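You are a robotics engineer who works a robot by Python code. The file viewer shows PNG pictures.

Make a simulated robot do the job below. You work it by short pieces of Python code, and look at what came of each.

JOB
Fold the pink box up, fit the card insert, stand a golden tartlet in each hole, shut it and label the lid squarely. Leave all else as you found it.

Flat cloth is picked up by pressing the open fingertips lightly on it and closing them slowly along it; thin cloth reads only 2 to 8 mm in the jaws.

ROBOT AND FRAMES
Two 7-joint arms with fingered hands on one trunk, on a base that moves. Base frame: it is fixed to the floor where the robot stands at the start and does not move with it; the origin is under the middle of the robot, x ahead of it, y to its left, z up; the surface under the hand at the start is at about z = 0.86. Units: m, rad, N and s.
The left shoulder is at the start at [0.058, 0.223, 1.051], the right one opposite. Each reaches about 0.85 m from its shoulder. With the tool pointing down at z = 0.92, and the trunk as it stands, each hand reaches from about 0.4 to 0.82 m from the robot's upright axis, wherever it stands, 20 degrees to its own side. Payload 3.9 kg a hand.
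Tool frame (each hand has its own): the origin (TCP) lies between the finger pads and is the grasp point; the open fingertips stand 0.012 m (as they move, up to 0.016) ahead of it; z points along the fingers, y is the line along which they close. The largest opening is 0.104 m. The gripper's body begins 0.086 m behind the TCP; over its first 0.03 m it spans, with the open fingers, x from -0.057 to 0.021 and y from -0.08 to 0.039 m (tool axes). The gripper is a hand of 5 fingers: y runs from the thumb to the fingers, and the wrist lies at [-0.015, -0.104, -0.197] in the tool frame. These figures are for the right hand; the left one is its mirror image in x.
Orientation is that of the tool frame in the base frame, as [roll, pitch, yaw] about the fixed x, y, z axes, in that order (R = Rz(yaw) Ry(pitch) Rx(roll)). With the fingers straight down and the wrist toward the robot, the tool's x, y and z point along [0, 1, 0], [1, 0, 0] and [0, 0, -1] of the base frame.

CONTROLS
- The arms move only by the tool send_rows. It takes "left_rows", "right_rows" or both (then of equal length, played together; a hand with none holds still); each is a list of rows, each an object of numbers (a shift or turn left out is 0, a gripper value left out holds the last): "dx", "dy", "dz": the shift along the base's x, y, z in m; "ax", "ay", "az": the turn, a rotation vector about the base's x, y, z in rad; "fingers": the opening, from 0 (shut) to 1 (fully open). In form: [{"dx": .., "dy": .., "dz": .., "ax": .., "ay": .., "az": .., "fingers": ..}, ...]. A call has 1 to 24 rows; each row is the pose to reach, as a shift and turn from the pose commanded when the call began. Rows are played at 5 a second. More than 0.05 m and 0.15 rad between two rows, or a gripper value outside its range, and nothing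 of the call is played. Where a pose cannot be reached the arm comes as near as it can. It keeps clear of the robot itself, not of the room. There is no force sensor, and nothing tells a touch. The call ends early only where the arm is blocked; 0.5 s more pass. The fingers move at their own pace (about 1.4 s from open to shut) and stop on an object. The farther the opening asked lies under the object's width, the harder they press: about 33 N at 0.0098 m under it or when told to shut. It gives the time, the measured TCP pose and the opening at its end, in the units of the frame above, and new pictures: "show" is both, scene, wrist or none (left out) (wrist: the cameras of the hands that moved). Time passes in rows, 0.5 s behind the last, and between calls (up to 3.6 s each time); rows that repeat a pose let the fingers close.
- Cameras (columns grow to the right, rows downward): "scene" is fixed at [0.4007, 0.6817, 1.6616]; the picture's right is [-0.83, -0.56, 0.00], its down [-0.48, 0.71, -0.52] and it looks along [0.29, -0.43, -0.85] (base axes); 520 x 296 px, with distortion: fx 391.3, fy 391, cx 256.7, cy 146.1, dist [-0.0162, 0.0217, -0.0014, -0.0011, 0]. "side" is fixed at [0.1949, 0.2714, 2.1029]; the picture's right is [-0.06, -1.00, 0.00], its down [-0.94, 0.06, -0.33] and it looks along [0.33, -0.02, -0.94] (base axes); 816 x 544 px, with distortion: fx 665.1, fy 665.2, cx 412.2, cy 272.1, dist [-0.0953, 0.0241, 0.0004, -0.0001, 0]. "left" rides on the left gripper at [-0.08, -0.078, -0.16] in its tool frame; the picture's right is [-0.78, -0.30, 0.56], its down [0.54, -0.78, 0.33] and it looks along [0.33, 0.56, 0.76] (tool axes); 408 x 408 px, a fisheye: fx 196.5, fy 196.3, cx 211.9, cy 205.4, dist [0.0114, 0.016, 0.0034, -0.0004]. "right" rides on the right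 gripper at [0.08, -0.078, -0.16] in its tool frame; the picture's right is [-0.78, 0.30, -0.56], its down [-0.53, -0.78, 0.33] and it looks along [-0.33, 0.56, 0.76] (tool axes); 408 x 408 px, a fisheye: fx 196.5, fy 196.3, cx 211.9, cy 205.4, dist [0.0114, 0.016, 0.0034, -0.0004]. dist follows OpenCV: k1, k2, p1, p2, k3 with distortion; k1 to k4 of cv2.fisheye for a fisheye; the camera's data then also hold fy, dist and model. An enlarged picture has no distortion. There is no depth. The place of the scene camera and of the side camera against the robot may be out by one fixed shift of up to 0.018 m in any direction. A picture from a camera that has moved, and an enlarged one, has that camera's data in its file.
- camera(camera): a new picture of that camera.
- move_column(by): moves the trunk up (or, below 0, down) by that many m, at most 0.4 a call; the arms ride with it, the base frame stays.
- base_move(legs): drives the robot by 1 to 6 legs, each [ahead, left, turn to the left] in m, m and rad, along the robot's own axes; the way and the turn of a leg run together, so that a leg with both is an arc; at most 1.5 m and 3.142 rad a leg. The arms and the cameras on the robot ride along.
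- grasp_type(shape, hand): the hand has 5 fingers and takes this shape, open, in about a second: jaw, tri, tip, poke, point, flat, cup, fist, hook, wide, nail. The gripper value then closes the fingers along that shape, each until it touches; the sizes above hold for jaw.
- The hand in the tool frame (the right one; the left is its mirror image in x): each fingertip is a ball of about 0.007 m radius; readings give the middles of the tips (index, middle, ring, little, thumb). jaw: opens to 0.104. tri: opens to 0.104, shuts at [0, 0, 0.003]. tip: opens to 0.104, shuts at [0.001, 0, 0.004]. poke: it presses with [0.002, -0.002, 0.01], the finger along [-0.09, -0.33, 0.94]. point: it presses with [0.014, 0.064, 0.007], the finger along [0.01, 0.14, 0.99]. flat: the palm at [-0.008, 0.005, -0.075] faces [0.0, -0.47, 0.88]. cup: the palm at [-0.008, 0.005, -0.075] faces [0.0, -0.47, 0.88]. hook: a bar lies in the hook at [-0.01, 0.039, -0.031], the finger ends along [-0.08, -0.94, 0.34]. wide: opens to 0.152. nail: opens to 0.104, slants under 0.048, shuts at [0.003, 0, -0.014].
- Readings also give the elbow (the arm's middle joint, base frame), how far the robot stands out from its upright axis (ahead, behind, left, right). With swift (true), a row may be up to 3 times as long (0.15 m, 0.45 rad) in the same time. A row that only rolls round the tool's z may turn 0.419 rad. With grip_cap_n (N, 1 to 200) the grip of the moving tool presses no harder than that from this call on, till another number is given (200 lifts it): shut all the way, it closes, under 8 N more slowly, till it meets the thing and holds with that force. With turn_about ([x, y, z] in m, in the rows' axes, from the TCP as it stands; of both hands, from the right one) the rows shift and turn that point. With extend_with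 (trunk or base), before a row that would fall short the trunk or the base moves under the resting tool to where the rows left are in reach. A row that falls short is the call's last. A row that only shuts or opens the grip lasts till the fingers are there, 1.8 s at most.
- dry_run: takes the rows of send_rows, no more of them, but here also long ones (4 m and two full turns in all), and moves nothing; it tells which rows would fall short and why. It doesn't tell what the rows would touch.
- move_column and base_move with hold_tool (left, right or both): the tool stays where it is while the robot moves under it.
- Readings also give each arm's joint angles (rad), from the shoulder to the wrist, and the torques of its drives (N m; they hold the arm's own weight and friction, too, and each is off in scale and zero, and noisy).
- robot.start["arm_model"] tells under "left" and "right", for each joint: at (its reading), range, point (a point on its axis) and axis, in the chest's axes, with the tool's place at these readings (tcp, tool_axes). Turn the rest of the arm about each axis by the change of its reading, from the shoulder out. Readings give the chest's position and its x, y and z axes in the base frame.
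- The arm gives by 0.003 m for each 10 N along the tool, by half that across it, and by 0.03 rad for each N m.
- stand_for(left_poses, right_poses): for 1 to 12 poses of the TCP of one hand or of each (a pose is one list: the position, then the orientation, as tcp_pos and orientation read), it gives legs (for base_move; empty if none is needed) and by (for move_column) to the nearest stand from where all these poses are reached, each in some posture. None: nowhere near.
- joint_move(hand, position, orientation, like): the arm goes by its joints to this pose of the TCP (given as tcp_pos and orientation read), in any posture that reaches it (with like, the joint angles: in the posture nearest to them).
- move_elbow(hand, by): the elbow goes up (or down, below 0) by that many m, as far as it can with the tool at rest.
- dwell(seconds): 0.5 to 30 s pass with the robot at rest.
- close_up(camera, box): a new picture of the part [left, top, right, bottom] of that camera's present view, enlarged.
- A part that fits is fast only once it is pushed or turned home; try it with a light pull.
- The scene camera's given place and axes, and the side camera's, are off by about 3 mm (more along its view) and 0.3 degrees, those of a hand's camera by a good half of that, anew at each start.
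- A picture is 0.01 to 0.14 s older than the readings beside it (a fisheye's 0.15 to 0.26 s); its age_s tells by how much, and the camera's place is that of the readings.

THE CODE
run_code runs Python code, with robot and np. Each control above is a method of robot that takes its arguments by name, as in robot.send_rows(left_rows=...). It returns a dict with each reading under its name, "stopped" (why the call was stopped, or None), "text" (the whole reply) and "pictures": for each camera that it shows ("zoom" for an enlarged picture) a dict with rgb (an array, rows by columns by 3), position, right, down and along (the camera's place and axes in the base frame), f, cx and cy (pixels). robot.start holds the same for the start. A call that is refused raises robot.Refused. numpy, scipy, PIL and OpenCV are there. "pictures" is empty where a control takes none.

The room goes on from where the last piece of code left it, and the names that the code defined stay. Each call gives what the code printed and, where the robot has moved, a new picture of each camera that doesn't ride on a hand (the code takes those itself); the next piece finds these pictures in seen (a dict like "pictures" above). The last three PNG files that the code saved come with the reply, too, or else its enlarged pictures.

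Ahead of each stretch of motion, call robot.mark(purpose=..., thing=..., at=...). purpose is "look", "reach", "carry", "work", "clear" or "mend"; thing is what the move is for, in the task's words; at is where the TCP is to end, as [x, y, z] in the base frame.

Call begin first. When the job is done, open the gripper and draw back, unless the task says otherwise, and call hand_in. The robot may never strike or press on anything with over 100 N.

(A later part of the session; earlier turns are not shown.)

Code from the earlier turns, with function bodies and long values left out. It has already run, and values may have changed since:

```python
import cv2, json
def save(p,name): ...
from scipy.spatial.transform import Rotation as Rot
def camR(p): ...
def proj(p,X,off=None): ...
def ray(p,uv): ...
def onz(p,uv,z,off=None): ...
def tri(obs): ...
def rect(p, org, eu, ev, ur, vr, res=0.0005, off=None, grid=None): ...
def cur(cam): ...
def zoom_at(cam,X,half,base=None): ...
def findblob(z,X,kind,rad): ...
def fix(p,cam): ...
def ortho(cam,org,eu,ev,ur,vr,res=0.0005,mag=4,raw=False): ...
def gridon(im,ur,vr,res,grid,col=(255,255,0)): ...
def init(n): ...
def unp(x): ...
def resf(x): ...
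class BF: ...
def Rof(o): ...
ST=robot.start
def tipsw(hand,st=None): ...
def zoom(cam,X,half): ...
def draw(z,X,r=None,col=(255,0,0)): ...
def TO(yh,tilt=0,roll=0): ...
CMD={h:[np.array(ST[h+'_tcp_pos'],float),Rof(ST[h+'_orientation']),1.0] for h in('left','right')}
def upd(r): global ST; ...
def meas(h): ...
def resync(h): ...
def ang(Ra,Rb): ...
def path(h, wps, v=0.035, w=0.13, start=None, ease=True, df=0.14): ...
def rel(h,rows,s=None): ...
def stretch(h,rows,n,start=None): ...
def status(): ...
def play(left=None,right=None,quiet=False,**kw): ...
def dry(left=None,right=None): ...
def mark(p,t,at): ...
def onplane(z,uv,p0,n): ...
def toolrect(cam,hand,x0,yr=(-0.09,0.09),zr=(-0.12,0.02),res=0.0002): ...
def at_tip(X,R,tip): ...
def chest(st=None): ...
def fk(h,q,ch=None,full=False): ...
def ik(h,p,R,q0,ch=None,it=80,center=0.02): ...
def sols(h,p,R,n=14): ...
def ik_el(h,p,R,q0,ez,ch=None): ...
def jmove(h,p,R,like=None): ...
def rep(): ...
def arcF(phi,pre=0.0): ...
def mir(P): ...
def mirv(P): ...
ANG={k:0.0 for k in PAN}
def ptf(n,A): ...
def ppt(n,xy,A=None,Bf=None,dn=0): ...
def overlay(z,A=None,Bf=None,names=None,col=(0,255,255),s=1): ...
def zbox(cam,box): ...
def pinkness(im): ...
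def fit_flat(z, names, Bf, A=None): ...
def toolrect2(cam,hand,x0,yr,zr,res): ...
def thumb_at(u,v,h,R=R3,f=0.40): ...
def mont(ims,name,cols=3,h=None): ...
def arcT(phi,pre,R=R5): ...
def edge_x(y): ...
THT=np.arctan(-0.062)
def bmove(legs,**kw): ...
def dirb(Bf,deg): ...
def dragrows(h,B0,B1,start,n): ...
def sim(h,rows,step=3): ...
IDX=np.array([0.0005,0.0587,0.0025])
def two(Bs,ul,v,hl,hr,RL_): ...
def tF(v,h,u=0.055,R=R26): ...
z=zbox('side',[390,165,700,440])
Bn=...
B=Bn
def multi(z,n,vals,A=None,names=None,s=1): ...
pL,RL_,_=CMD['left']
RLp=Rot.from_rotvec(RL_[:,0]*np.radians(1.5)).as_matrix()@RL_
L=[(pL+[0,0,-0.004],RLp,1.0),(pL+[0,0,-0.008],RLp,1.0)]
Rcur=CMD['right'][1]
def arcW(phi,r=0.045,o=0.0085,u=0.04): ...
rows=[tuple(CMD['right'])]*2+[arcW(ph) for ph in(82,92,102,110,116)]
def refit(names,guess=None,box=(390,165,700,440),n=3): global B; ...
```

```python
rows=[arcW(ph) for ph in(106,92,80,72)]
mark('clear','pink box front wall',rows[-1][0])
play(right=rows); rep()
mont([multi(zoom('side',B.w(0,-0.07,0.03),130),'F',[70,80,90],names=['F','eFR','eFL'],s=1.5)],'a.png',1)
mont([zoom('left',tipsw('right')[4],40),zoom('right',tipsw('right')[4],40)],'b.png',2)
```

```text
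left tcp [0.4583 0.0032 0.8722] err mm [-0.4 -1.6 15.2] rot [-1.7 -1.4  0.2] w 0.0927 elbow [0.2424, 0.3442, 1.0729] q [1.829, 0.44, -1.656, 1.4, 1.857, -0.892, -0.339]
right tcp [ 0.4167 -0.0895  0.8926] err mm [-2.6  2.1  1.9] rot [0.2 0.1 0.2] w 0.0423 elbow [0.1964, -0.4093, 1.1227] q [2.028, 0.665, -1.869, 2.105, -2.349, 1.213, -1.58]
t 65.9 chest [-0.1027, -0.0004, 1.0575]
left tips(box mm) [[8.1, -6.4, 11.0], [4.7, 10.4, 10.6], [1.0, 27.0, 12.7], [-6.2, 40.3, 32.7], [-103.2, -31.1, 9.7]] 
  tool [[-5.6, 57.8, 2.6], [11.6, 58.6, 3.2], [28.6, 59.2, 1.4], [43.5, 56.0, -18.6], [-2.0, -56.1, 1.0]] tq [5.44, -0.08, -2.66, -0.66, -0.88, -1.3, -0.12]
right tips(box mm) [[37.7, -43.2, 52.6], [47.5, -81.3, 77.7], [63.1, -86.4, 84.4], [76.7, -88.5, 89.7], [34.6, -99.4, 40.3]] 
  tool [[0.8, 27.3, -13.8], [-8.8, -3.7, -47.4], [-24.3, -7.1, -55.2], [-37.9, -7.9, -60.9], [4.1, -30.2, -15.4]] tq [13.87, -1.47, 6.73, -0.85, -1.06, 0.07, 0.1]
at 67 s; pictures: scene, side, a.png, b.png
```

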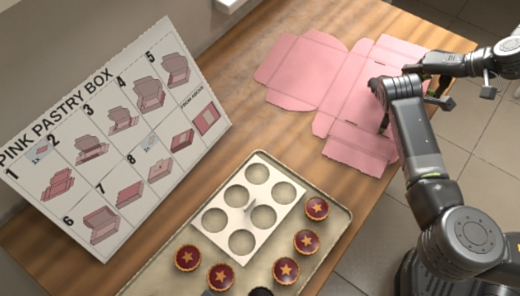

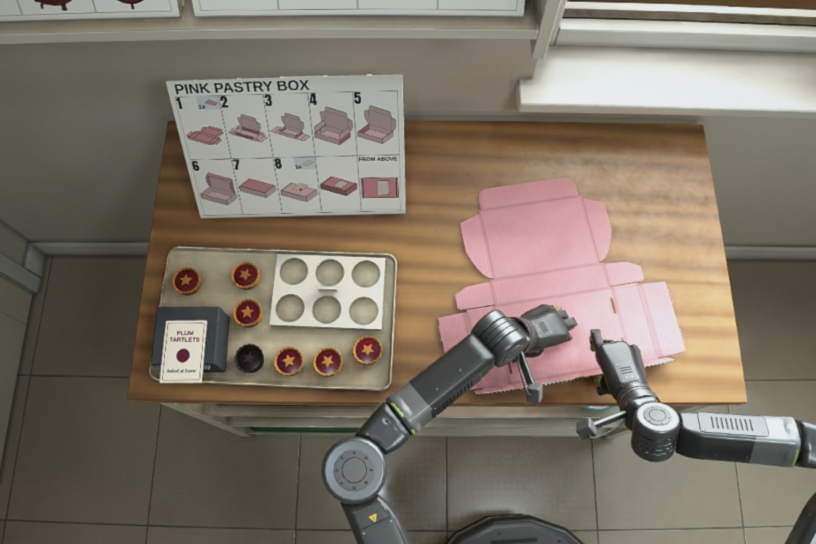

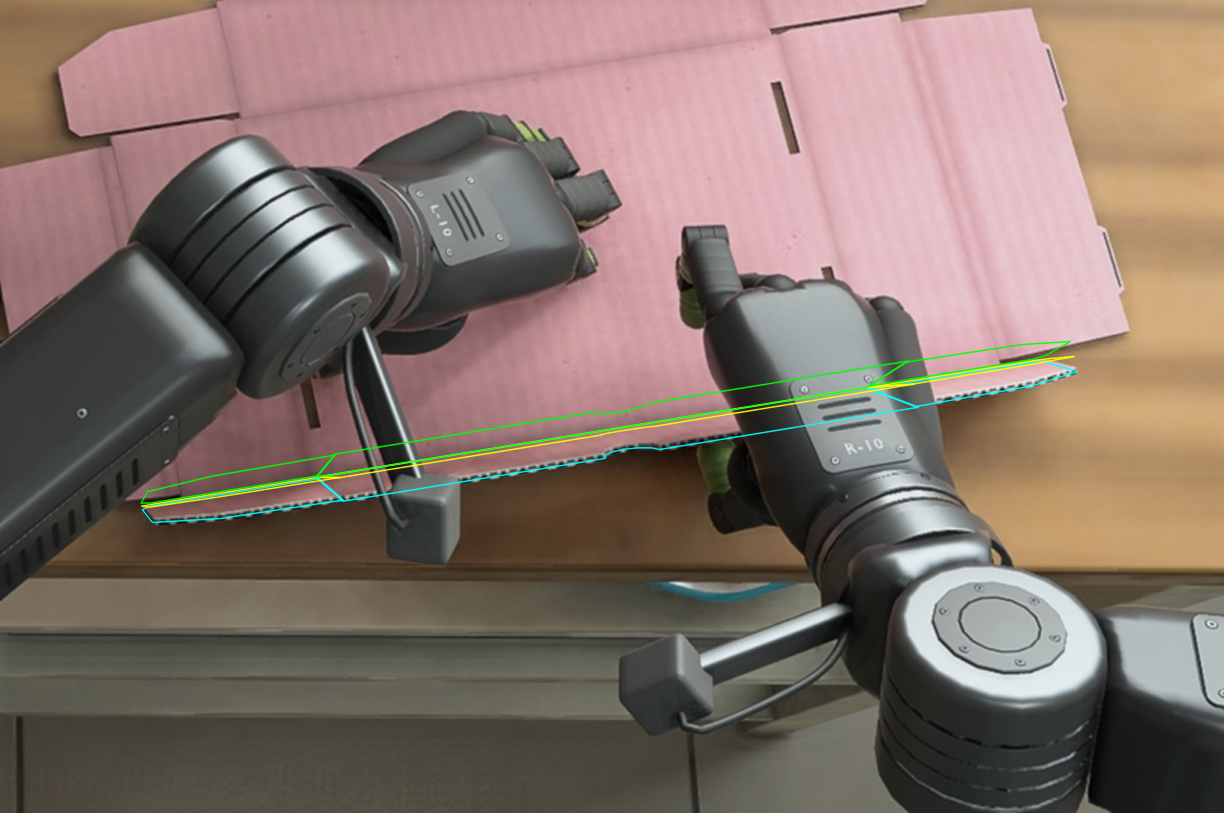

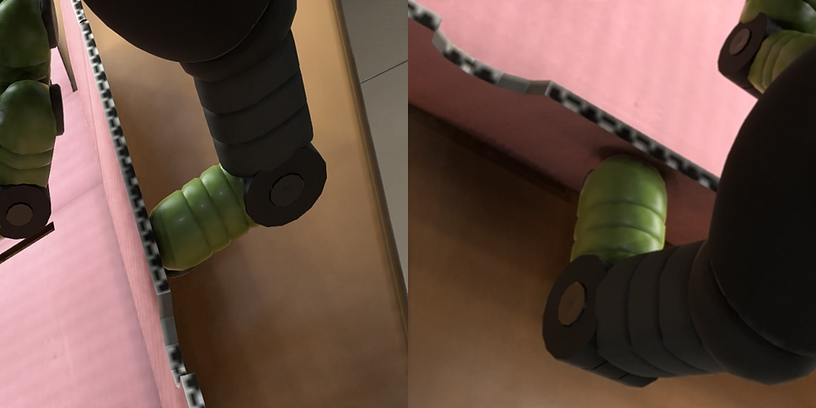

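```python
RLc=TO(dirb(B,8),-0.6); pA=B.w(-0.050,0.022,-0.002)
L=path('left',[(CMD['left'][0]+[0,0,0.024],None,1.0,0.012),(pA+[0,0,0.026],RLc,1.0,0.02),(pA,RLc,1.0,0.009)])
mark('reach','pink box base (hold it down)',pA)
play(L)
refit(['eBR','eBL','fR','fL','tuck','iR','iL']); rep()
mont([multi(zoom('side',B.w(0,-0.07,0.03),130),'F',[50,60,70],names=['F','eFR','eFL'],s=1.5)],'a.png',1)
```

```text
left tcp [0.4952 0.0066 0.872 ] err mm [-0.1 -1.2 14. ] rot [-1.9 -0.8  0.3] w 0.0993 elbow [0.2537, 0.3123, 1.0617] q [1.777, 0.339, -1.583, 1.119, 1.984, -1.021, -0.651]
right tcp [ 0.4172 -0.0898  0.8932] err mm [-2.1  1.8  2.5] rot [0.2 0.1 0.2] w 0.0415 elbow [0.1996, -0.4119, 1.1204] q [2.028, 0.665, -1.869, 2.103, -2.351, 1.211, -1.58]
t 69.7 chest [-0.1023, -0.0005, 1.0571]
fit n 174 med 0.17 bias 0.42 c [ 0.4853 -0.0452  0.86  ] th 6.95
left tips(box mm) [[7.9, 17.9, 10.8], [6.4, 33.4, 11.1], [4.8, 52.0, 12.3], [-0.8, 66.2, 32.3], [-109.9, 7.7, 10.4]] 
  tool [[-5.6, 57.8, 2.6], [9.9, 58.3, 2.5], [28.6, 59.2, 1.4], [43.5, 56.0, -18.6], [-0.6, -60.3, 0.1]] tq [5.98, 0.32, -2.06, -0.74, -1.3, -0.97, -0.24]
right tips(box mm) [[35.6, -49.8, 53.2], [44.8, -88.1, 78.3], [60.2, -93.5, 85.0], [73.8, -95.8, 90.3], [34.8, -104.5, 40.4]] 
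  tool [[0.8, 27.3, -13.8], [-8.8, -3.7, -47.4], [-24.3, -7.1, -55.2], [-37.9, -7.9, -60.9], [0.9, -28.8, -14.5]] tq [13.98, -1.24, 7.01, -0.99, -0.99, 0.07, 0.09]
at 70 s; pictures: scene, side, a.png
```

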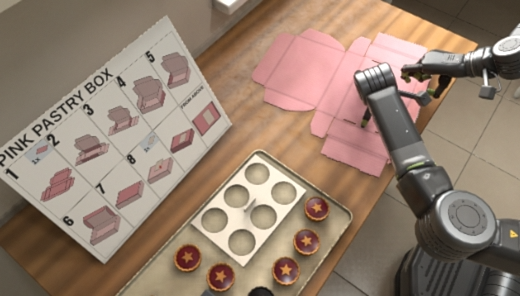

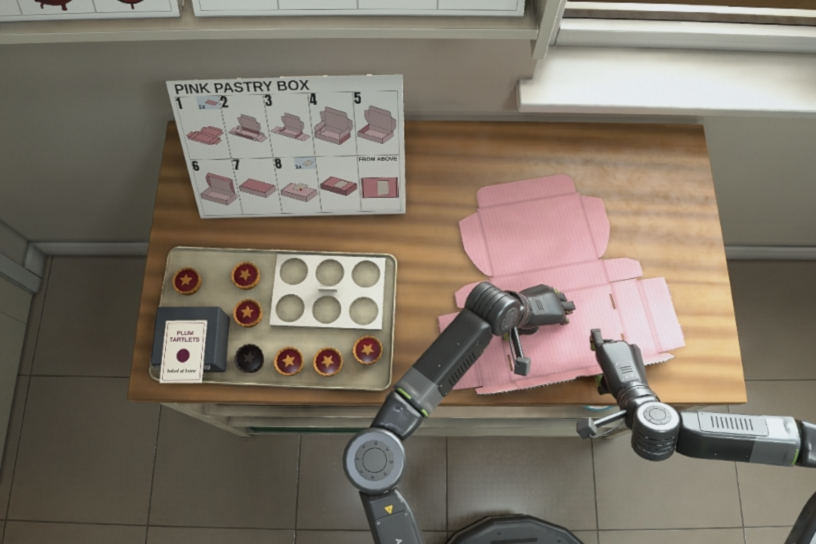

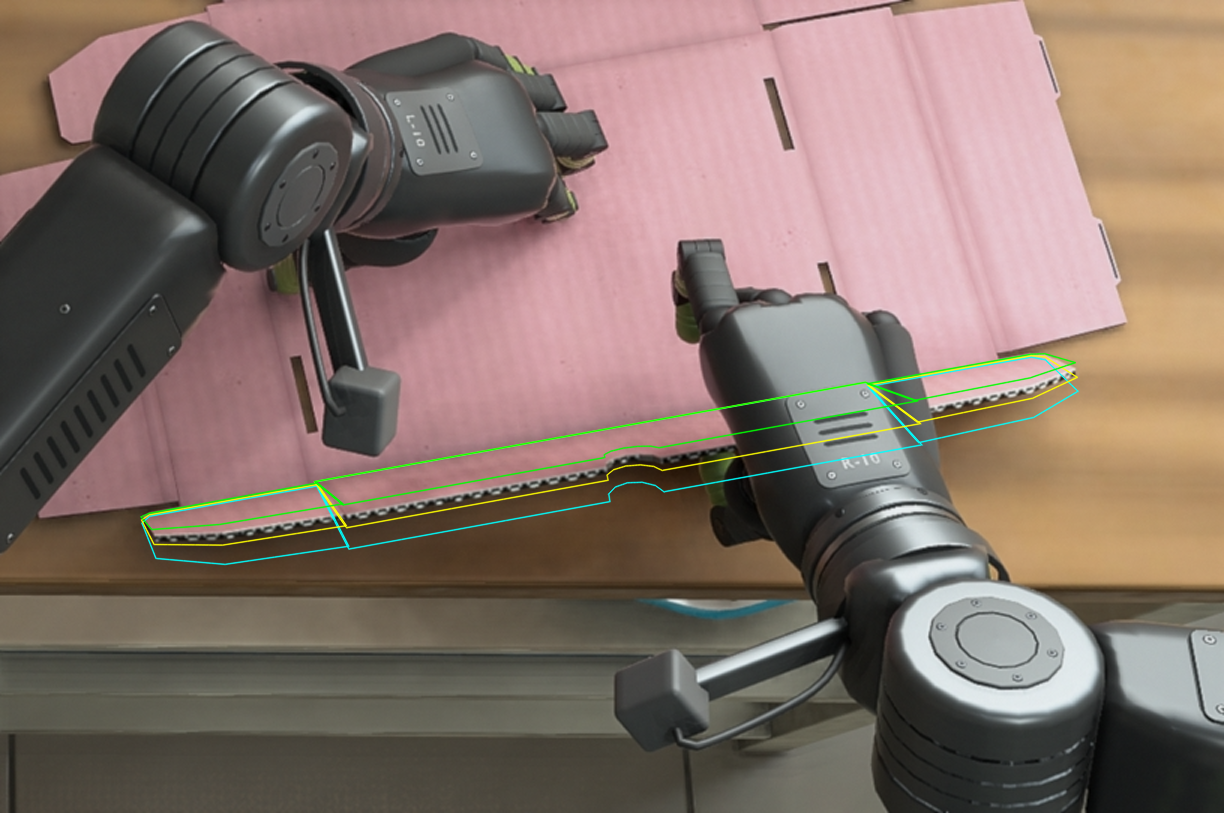

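```python
def arcW(phi,r=0.044,o=0.0085,u=0.045,lead=0.003):
    a=np.radians(phi); o=o-lead
    return tF(-0.0775-r*np.cos(a)-o*np.sin(a)+0.002, 0.001+r*np.sin(a)-o*np.cos(a)-0.002,u,R=Rcur)
rows=[arcW(ph) for ph in(72,88,104,120,134,146,153,155)]
print(rows[0][0]-CMD['right'][0]); dry(None,rows)
mark('work','pink box front wall',rows[-1][0])
play(right=rows); rep()
mont([multi(zoom('side',B.w(0,-0.07,0.03),130),'F',[145,155,165],names=['F','eFR','eFL'],s=1.5)],'a.png',1)
mont([multi(zoom('right',B.w(-0.0,-0.05,0.02),80),'F',[145,155,165],names=['F','eFR','eFL'],s=2),multi(zoom('scene',B.w(-0.15,-0.05,0.02),40),'F',[145,155,165],names=['F','eFR','eFL'],s=2)],'b.png',2)
```

```text
[ 0.0093 -0.0073  0.001 ]
every row is in reach
right fingertips at the last pose, as now bent (base frame): [[0.505, -0.088, 0.898], [0.468, -0.102, 0.922], [0.465, -0.118, 0.929], [0.464, -0.13, 0.935], [0.451, -0.093, 0.885]]
left tcp [0.4957 0.0069 0.8723] err mm [ 0.4 -0.9 14.3] rot [-1.8 -1.2  1.1] w 0.0972 elbow [0.2507, 0.3149, 1.061] q [1.778, 0.34, -1.587, 1.121, 1.976, -1.011, -0.641]
right tcp [ 0.4778 -0.0925  0.8849] err mm [-6.8 -0.4  9.8] rot [0.1 0.2 0.1] w 0.0413 elbow [0.2126, -0.3938, 1.1101] q [1.977, 0.606, -1.868, 1.862, -2.325, 1.079, -1.707]
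t 71.9 chest [-0.1047, -0.001, 1.0554]
left tips(box mm) [[7.6, 19.2, 11.1], [8.8, 39.6, 9.6], [4.1, 53.3, 12.8], [-1.6, 67.3, 32.8], [-109.1, 9.5, 8.4]] 
  tool [[-5.6, 57.8, 2.6], [14.4, 61.8, 4.5], [28.6, 59.2, 1.4], [43.5, 56.0, -18.6], [1.2, -59.1, 2.4]] tq [6.39, -1.79, -1.9, 2.19, 0.02, -2.32, -0.13]
right tips(box mm) [[45.6, 10.0, 44.8], [54.8, -28.2, 70.0], [70.2, -33.6, 76.7], [83.8, -35.9, 82.0], [45.7, -44.2, 33.6]] 
  tool [[0.8, 27.3, -13.8], [-8.8, -3.7, -47.4], [-24.3, -7.1, -55.2], [-37.9, -7.9, -60.9], [-0.1, -28.0, -15.8]] tq [11.57, -1.19, 4.59, -3.63, -1.91, -0.44, 0.3]
at 73 s; pictures: scene, side, a.png, b.png
```

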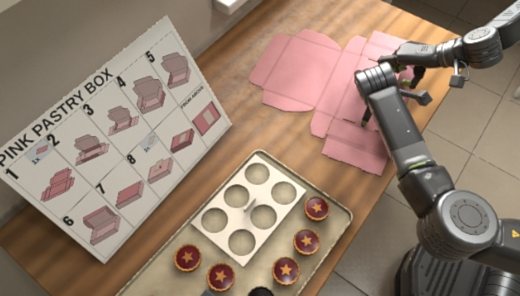

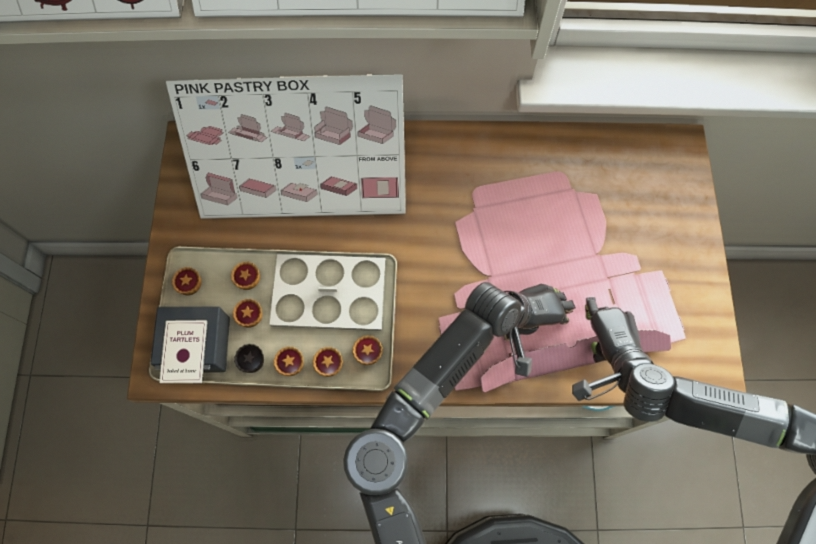

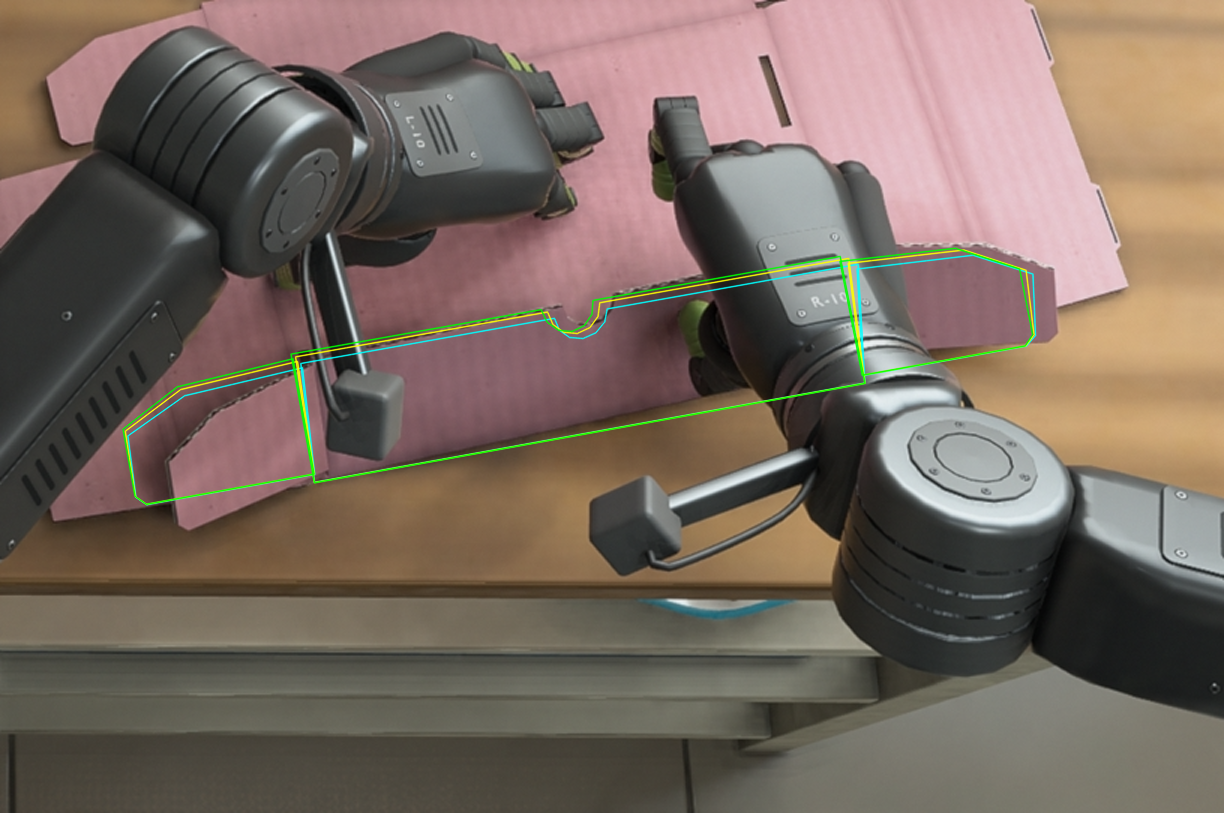

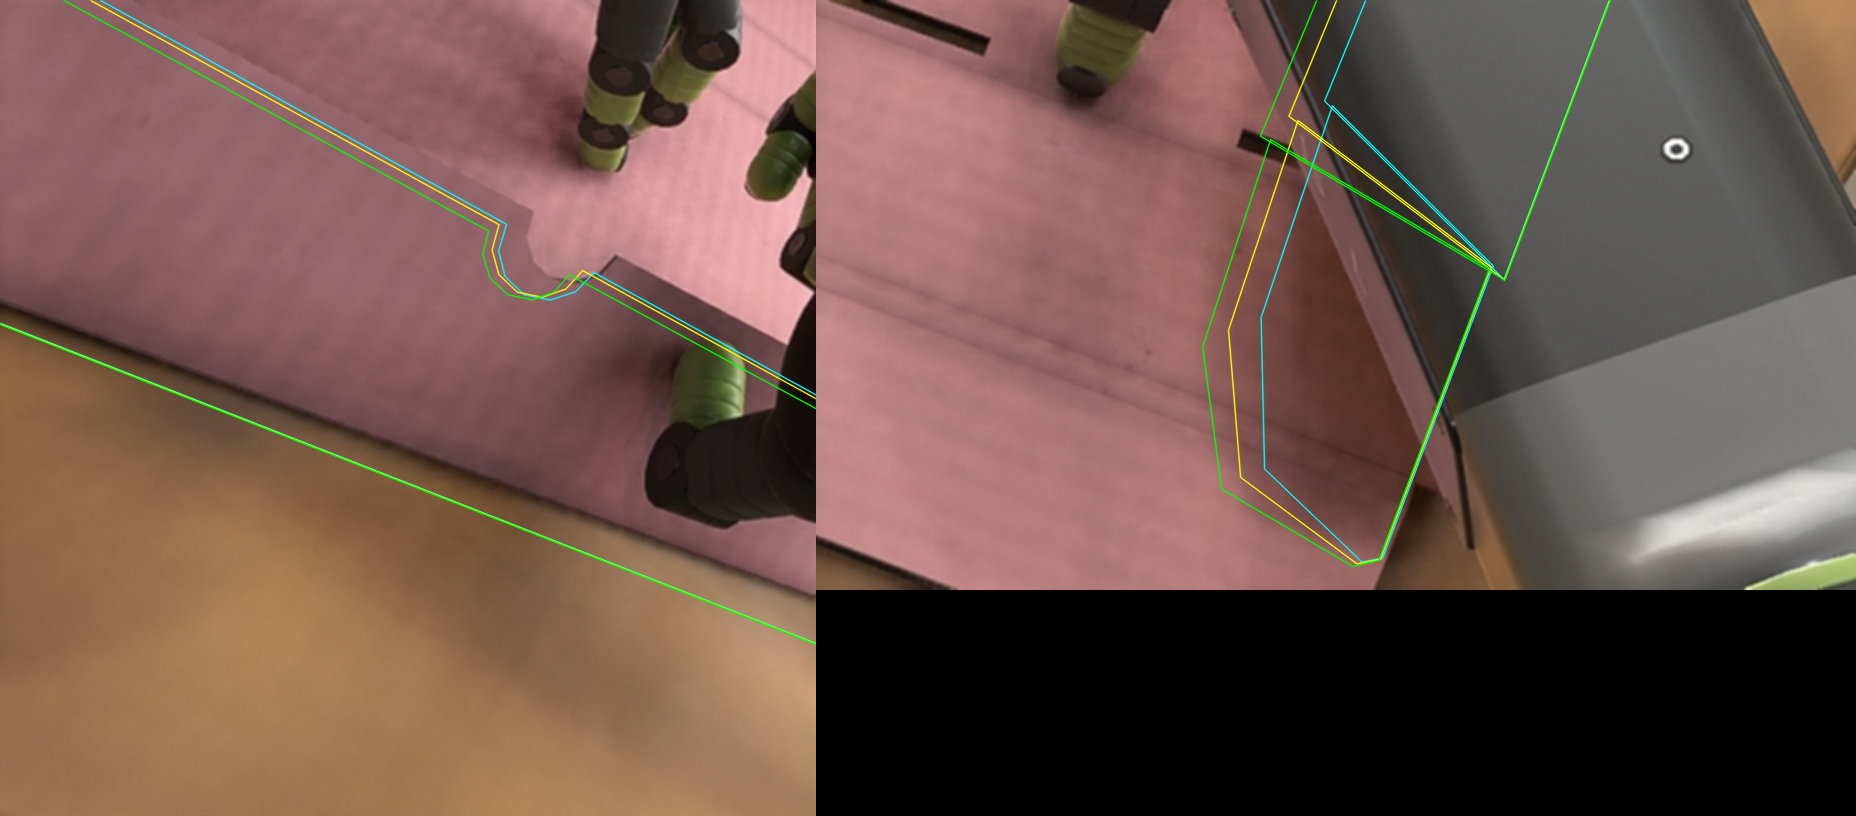

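```python
refit(['eBR','eBL','fR','fL','tuck','iR','iL'],n=4); rep()
A=dict(ANG); A['eFL']=-35; A['eFR']=-20
mont([multi(zoom('side',B.w(0,-0.07,0.03),130),'F',[125,135,145],A,names=['F','eFR','eFL'],s=1.5)],'a.png',1)
mont([multi(zoom('right',B.w(-0.08,-0.05,0.02),70),'F',[125,135,145],A,names=['F','eFR','eFL'],s=2),zoom('side',B.w(-0.14,-0.06,0.02),35),zoom('side',B.w(0.15,-0.06,0.02),35),zoom('right',B.w(-0.12,-0.07,0.01),30)],'b.png',2,h=550)
```

```text
fit n 181 med 0.13 bias 0.4 c [ 0.4917 -0.0472  0.86  ] th 9.04
left tips(box mm) [[5.3, 13.0, 11.1], [7.2, 33.3, 9.6], [3.1, 47.1, 12.8], [-2.1, 61.3, 32.8], [-111.6, 7.5, 8.4]] 
  tool [[-5.6, 57.8, 2.6], [14.4, 61.8, 4.5], [28.6, 59.2, 1.4], [43.5, 56.0, -18.6], [1.2, -59.1, 2.4]] tq [6.39, -1.79, -1.9, 2.19, 0.02, -2.32, -0.13]
right tips(box mm) [[43.0, 2.4, 44.8], [50.8, -36.1, 70.0], [66.0, -42.1, 76.7], [79.5, -44.9, 82.0], [41.2, -51.7, 33.6]] 
  tool [[0.8, 27.3, -13.8], [-8.8, -3.7, -47.4], [-24.3, -7.1, -55.2], [-37.9, -7.9, -60.9], [-0.1, -28.0, -15.8]] tq [11.57, -1.19, 4.59, -3.63, -1.91, -0.44, 0.3]
at 79 s; pictures: a.png, b.png
```

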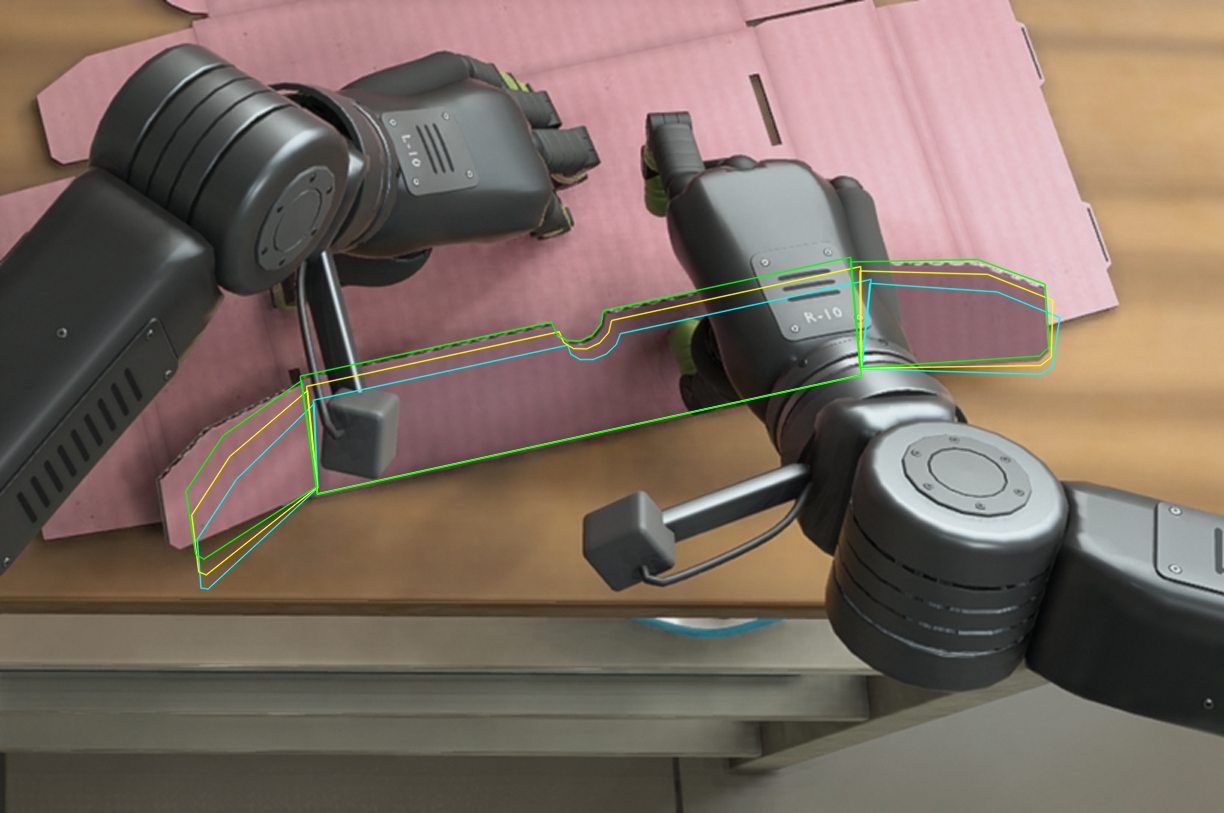

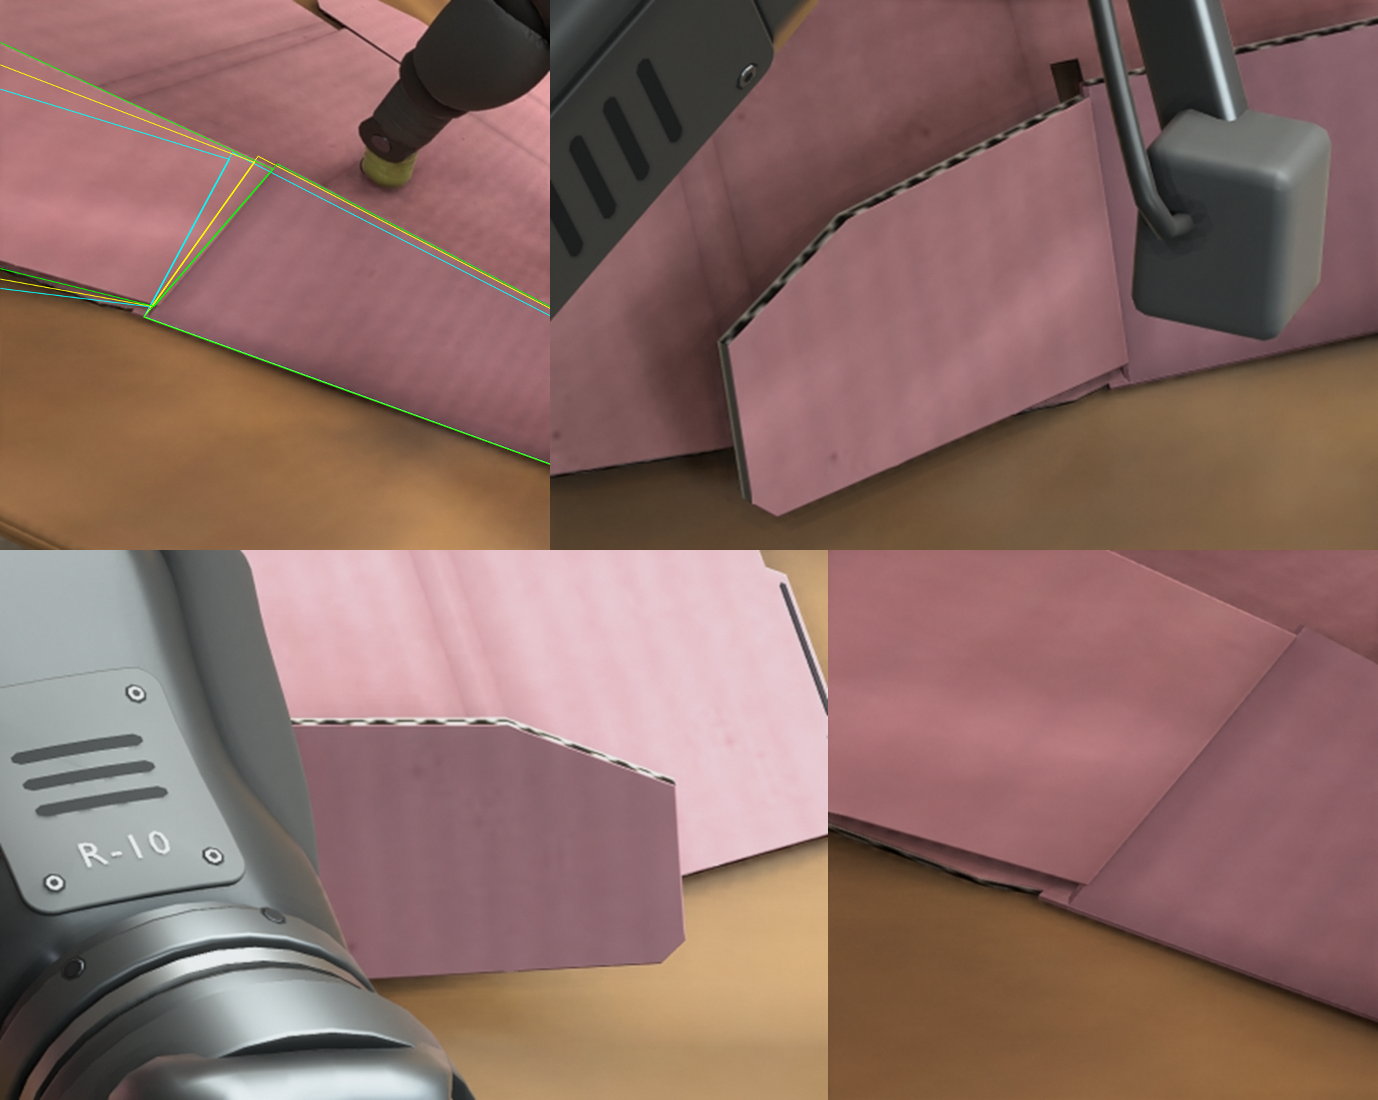

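```python
rows=[arcW(ph,lead=0) for ph in(138,120,100,82,68)]
mark('clear','pink box front wall',rows[-1][0])
play(right=rows); refit(['eBR','eBL','fR','fL','tuck','iR','iL'])
mont([multi(zoom('side',B.w(0,-0.07,0.03),130),'F',[70,90],names=['F','eFR','eFL'],s=1.5)],'a.png',1)
mont([zoom('left',tipsw('right')[4],40),zoom('right',tipsw('right')[4],40)],'b.png',2)
```

```text
left tcp [0.4966 0.0029 0.8732] err mm [ 1.3 -4.9 15.2] rot [-2.  -0.9  0.6] w 0.0929 elbow [0.2557, 0.3159, 1.0619] q [1.787, 0.339, -1.585, 1.126, 1.981, -1.018, -0.635]
right tcp [ 0.43   -0.1041  0.8921] err mm [-1.6  0.9  3. ] rot [0.2 0.2 0.1] w 0.0412 elbow [0.1931, -0.418, 1.1181] q [2.037, 0.696, -1.878, 2.073, -2.34, 1.168, -1.625]
t 81.2 chest [-0.1008, -0.0015, 1.0534]
fit n 183 med 0.15 bias 0.43 c [ 0.4916 -0.0472  0.86  ] th 9.03
at 85 s; pictures: scene, side, a.png, b.png
```

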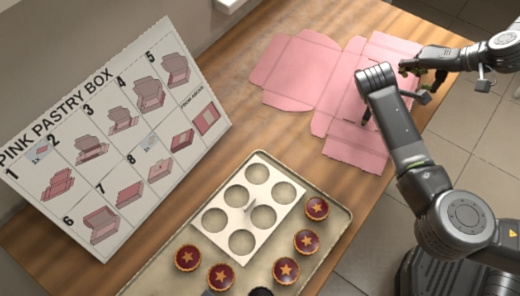

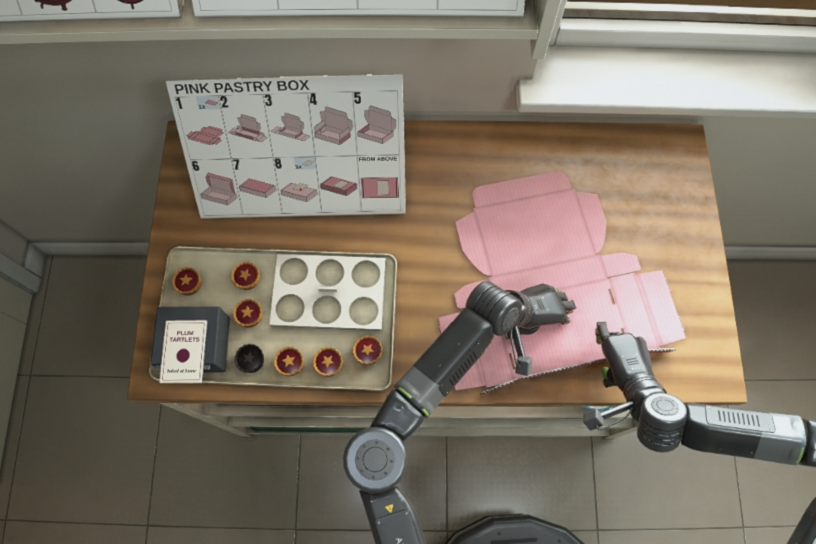

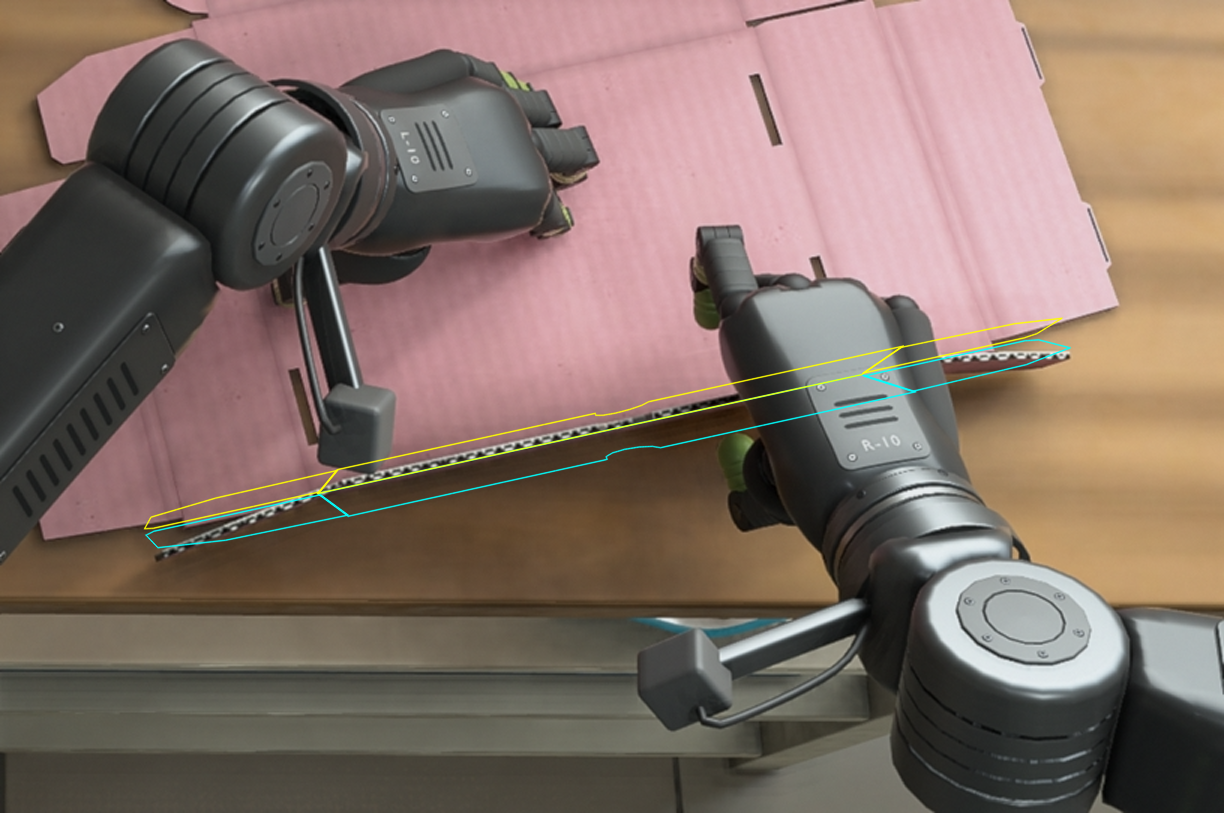

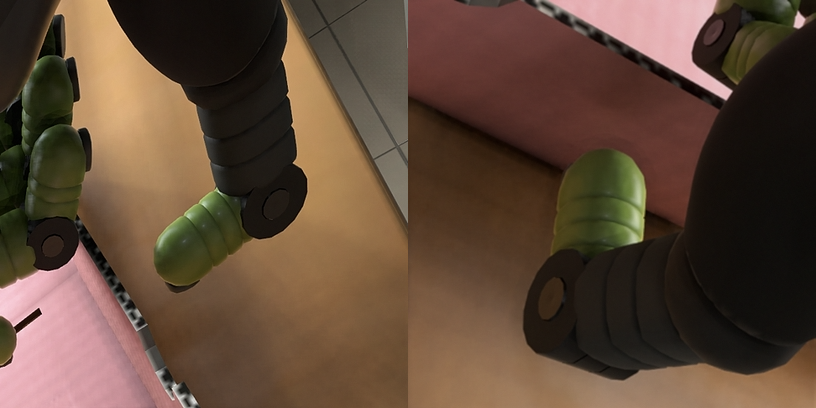

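```python
ANG.update(F=82,eFL=-12,eFR=-12)
def earpt(al,sx,sy,wall,h=0.030,rho=0.056,o=0.0072):
    # ball centre pushing an ear: sx=+1 right, sy=-1 front
    a=np.radians(al); v0=0.0775+h/np.tan(np.radians(wall))
    return np.array([sx*(0.116+rho*np.cos(a)+o*np.sin(a)), sy*(v0-rho*np.sin(a)+o*np.cos(a)), h])
OFFR=np.array([0.0015,-0.0005,-0.003])   # command minus reading, right hand
def iR(q,R,f=1.0,tip=None): return (at_tip(B.w(q),R,IDX if tip is None else tip)+OFFR,R,f)
Re=TO(dirb(B,97),-12)
p0=CMD['right'][0]
pre=path('right',[(p0+[-0.003,0,0.03],None,0.45,0.02),iR(earpt(-28,1,-1,82)+[-0.01,0,0.045],Re),iR(earpt(-26,1,-1,82)+[0,0,0.004],Re)+(0.02,)],w=0.1)
arc=[iR(earpt(a,1,-1,82),TO(dirb(B,97+np.interp(a,[0,155],[0,22])),-12)) for a in(-15,2,22,42,62,82,102,120,136,149,157,160)]
print(len(pre)); dry(None,pre+arc)
mark('reach','pink box front right ear',pre[-1][0]); 
ok=play(right=pre,quiet=True)
mark('work','pink box front right ear',arc[-1][0])
if ok: play(right=arc); rep()
mont([multi(zoom('side',B.w(0.1,-0.05,0.03),68),'eFR',[140,160],s=1),multi(zoom('left',B.w(0.09,-0.06,0.03),50),'eFR',[140,160],s=1.5),multi(zoom('right',B.w(0.09,-0.06,0.03),50),'eFR',[140,160],s=1.5)],'a.png',3,h=520)
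```

```text
10
every row is in reach
right fingertips at the last pose, as now bent (base frame): [[0.424, -0.137, 0.912], [0.412, -0.159, 0.951], [0.421, -0.173, 0.959], [0.428, -0.182, 0.965], [0.381, -0.17, 0.925]]
left tcp [0.4964 0.0033 0.8735] err mm [ 1.1 -4.5 15.5] rot [-2.  -0.9  0.3] w 0.0949 elbow [0.2539, 0.3141, 1.0641] q [1.782, 0.337, -1.588, 1.119, 1.99, -1.016, -0.649]
right tcp [ 0.402  -0.1542  0.9046] err mm [-1.8  2.7  3. ] rot [-0.   0.1 -0. ] w 0.1014 elbow [0.1708, -0.4417, 1.1254] q [2.065, 0.782, -1.792, 1.765, -1.477, 1.122, -2.815]
t 92.7 chest [-0.1006, -0.0006, 1.0568]
left tips(box mm) [[9.0, 12.4, 12.4], [8.8, 29.4, 11.2], [7.2, 46.6, 13.9], [2.1, 60.9, 33.9], [-105.2, 7.2, 10.3]] 
  tool [[-5.6, 57.8, 2.6], [11.3, 59.1, 4.0], [28.6, 59.2, 1.4], [43.5, 56.0, -18.6], [-0.3, -56.4, 1.7]] tq [4.92, 0.68, -3.28, -0.05, -1.29, -1.78, -0.21]
right tips(box mm) [[65.2, -57.7, 29.0], [96.3, -95.5, 91.7], [110.7, -89.4, 100.0], [122.4, -82.5, 105.8], [120.7, -156.1, 54.9]] 
  tool [[0.0, 56.5, 3.8], [-8.8, -3.7, -47.4], [-24.3, -7.1, -55.2], [-37.9, -7.9, -60.9], [-0.8, -59.4, 2.2]] tq [14.86, -2.3, 7.09, -0.81, -0.1, -0.25, 0.06]
at 93 s; pictures: scene, side, a.png
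```

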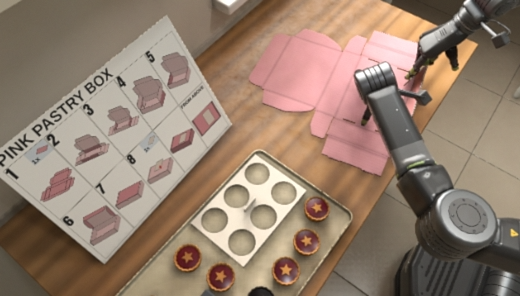

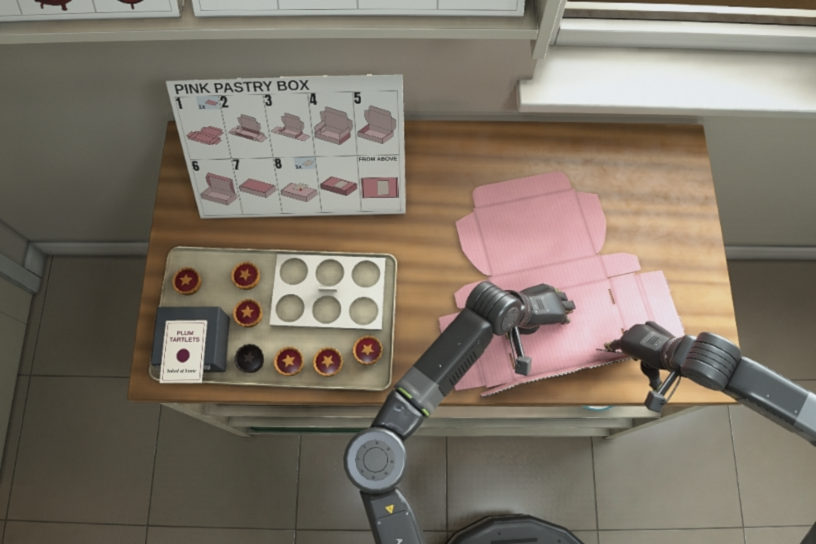

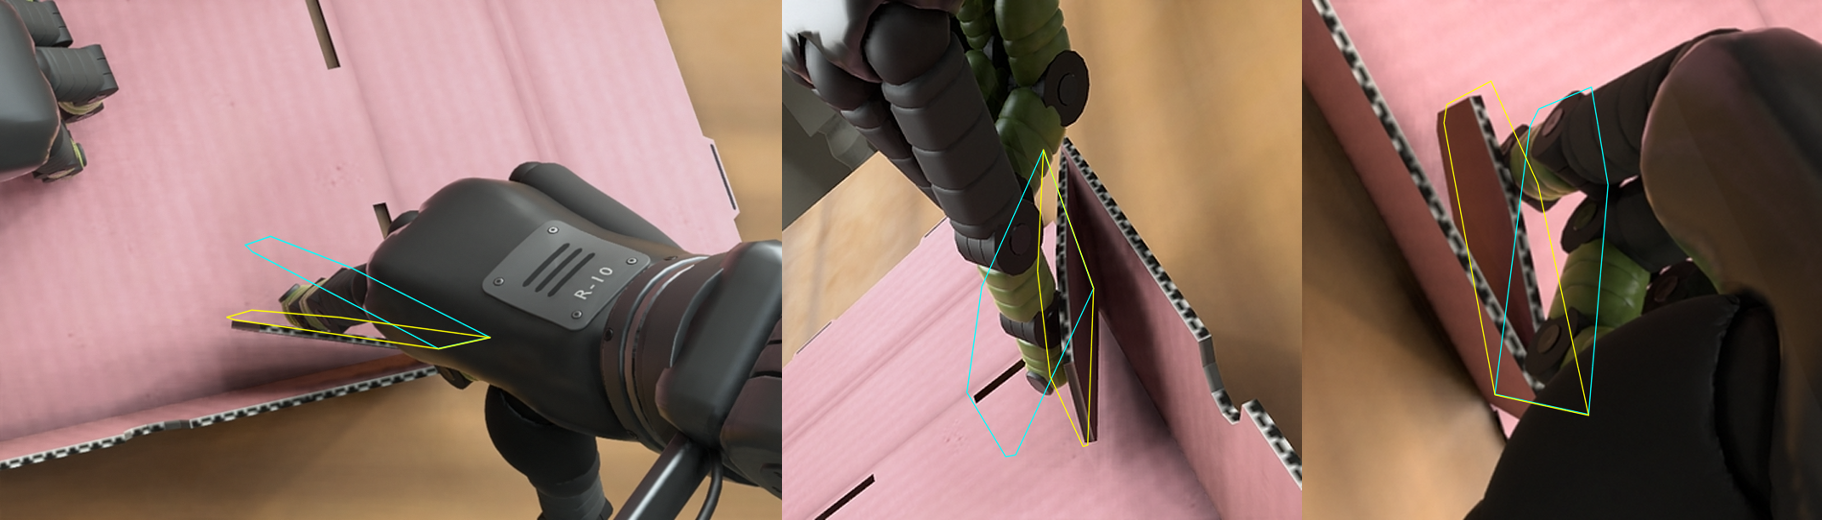

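```python
Rr_=CMD['right'][1]
rows=path('right',[iR(earpt(140,1,-1,82,h=0.036),Rr_)+(0.02,),iR(earpt(105,1,-1,82,h=0.055),Rr_),iR([0.15,0.0,0.11],TO(dirb(B,112),-4))])
mark('clear','pink box front right ear',rows[-1][0])
play(right=rows)
mont([multi(zoom('side',B.w(0.1,-0.05,0.03),68),'eFR',[80,90,100],s=1),multi(zoom('left',B.w(0.11,-0.05,0.03),50),'eFR',[80,90,100],s=1.5),multi(zoom('right',B.w(0.11,-0.05,0.03),50),'eFR',[80,90,100],s=1.5)],'a.png',3,h=520)
BT2=BF([0.3952,-0.04],THT)
FT=np.array([0.012,0.100,-0.022])
Rf=TO(dirb(BT2,160),0); pf=at_tip(BT2.w(0.215,0.165,0.07),Rf,FT); print(pf)
q0=np.array(ST['right_joint angles'])
for q,el in sols('right',pf,Rf): print(q,el)
```

```text
left tcp [0.4965 0.0033 0.8736] err mm [ 1.2 -4.5 15.6] rot [-2.  -0.9  0.4] w 0.0937 elbow [0.2529, 0.3138, 1.0628] q [1.787, 0.34, -1.588, 1.124, 1.99, -1.018, -0.646]
right tcp [ 0.4647 -0.226   0.9758] err mm [-2.2  0.4  2.2] rot [ 0.1 -0.  -0.1] w 0.0964 elbow [0.1503, -0.4587, 1.1355] q [2.14, 0.862, -1.738, 1.55, -1.403, 1.141, -2.983]
t 95.1 chest [-0.1008, -0.001, 1.054]
[ 0.5176 -0.3613  0.908 ]
[ 1.5875  0.6741 -0.8081  0.7273  1.5755 -1.648  -1.1287] [ 0.2023 -0.419   1.0198]
[ 1.7862  0.7498 -1.406   0.7277 -1.103   1.471   1.9707] [ 0.1911 -0.4348  1.0613]
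[1.9882 0.083  1.9579 0.7278 1.7128 1.7059 1.2577] [ 0.255  -0.2717  1.1193]
[-0.9755  2.523   0.5722  0.7289 -0.1325  1.2681  1.6825] [ 0.1943 -0.4074  1.1439]
at 96 s; pictures: scene, side, a.png
```

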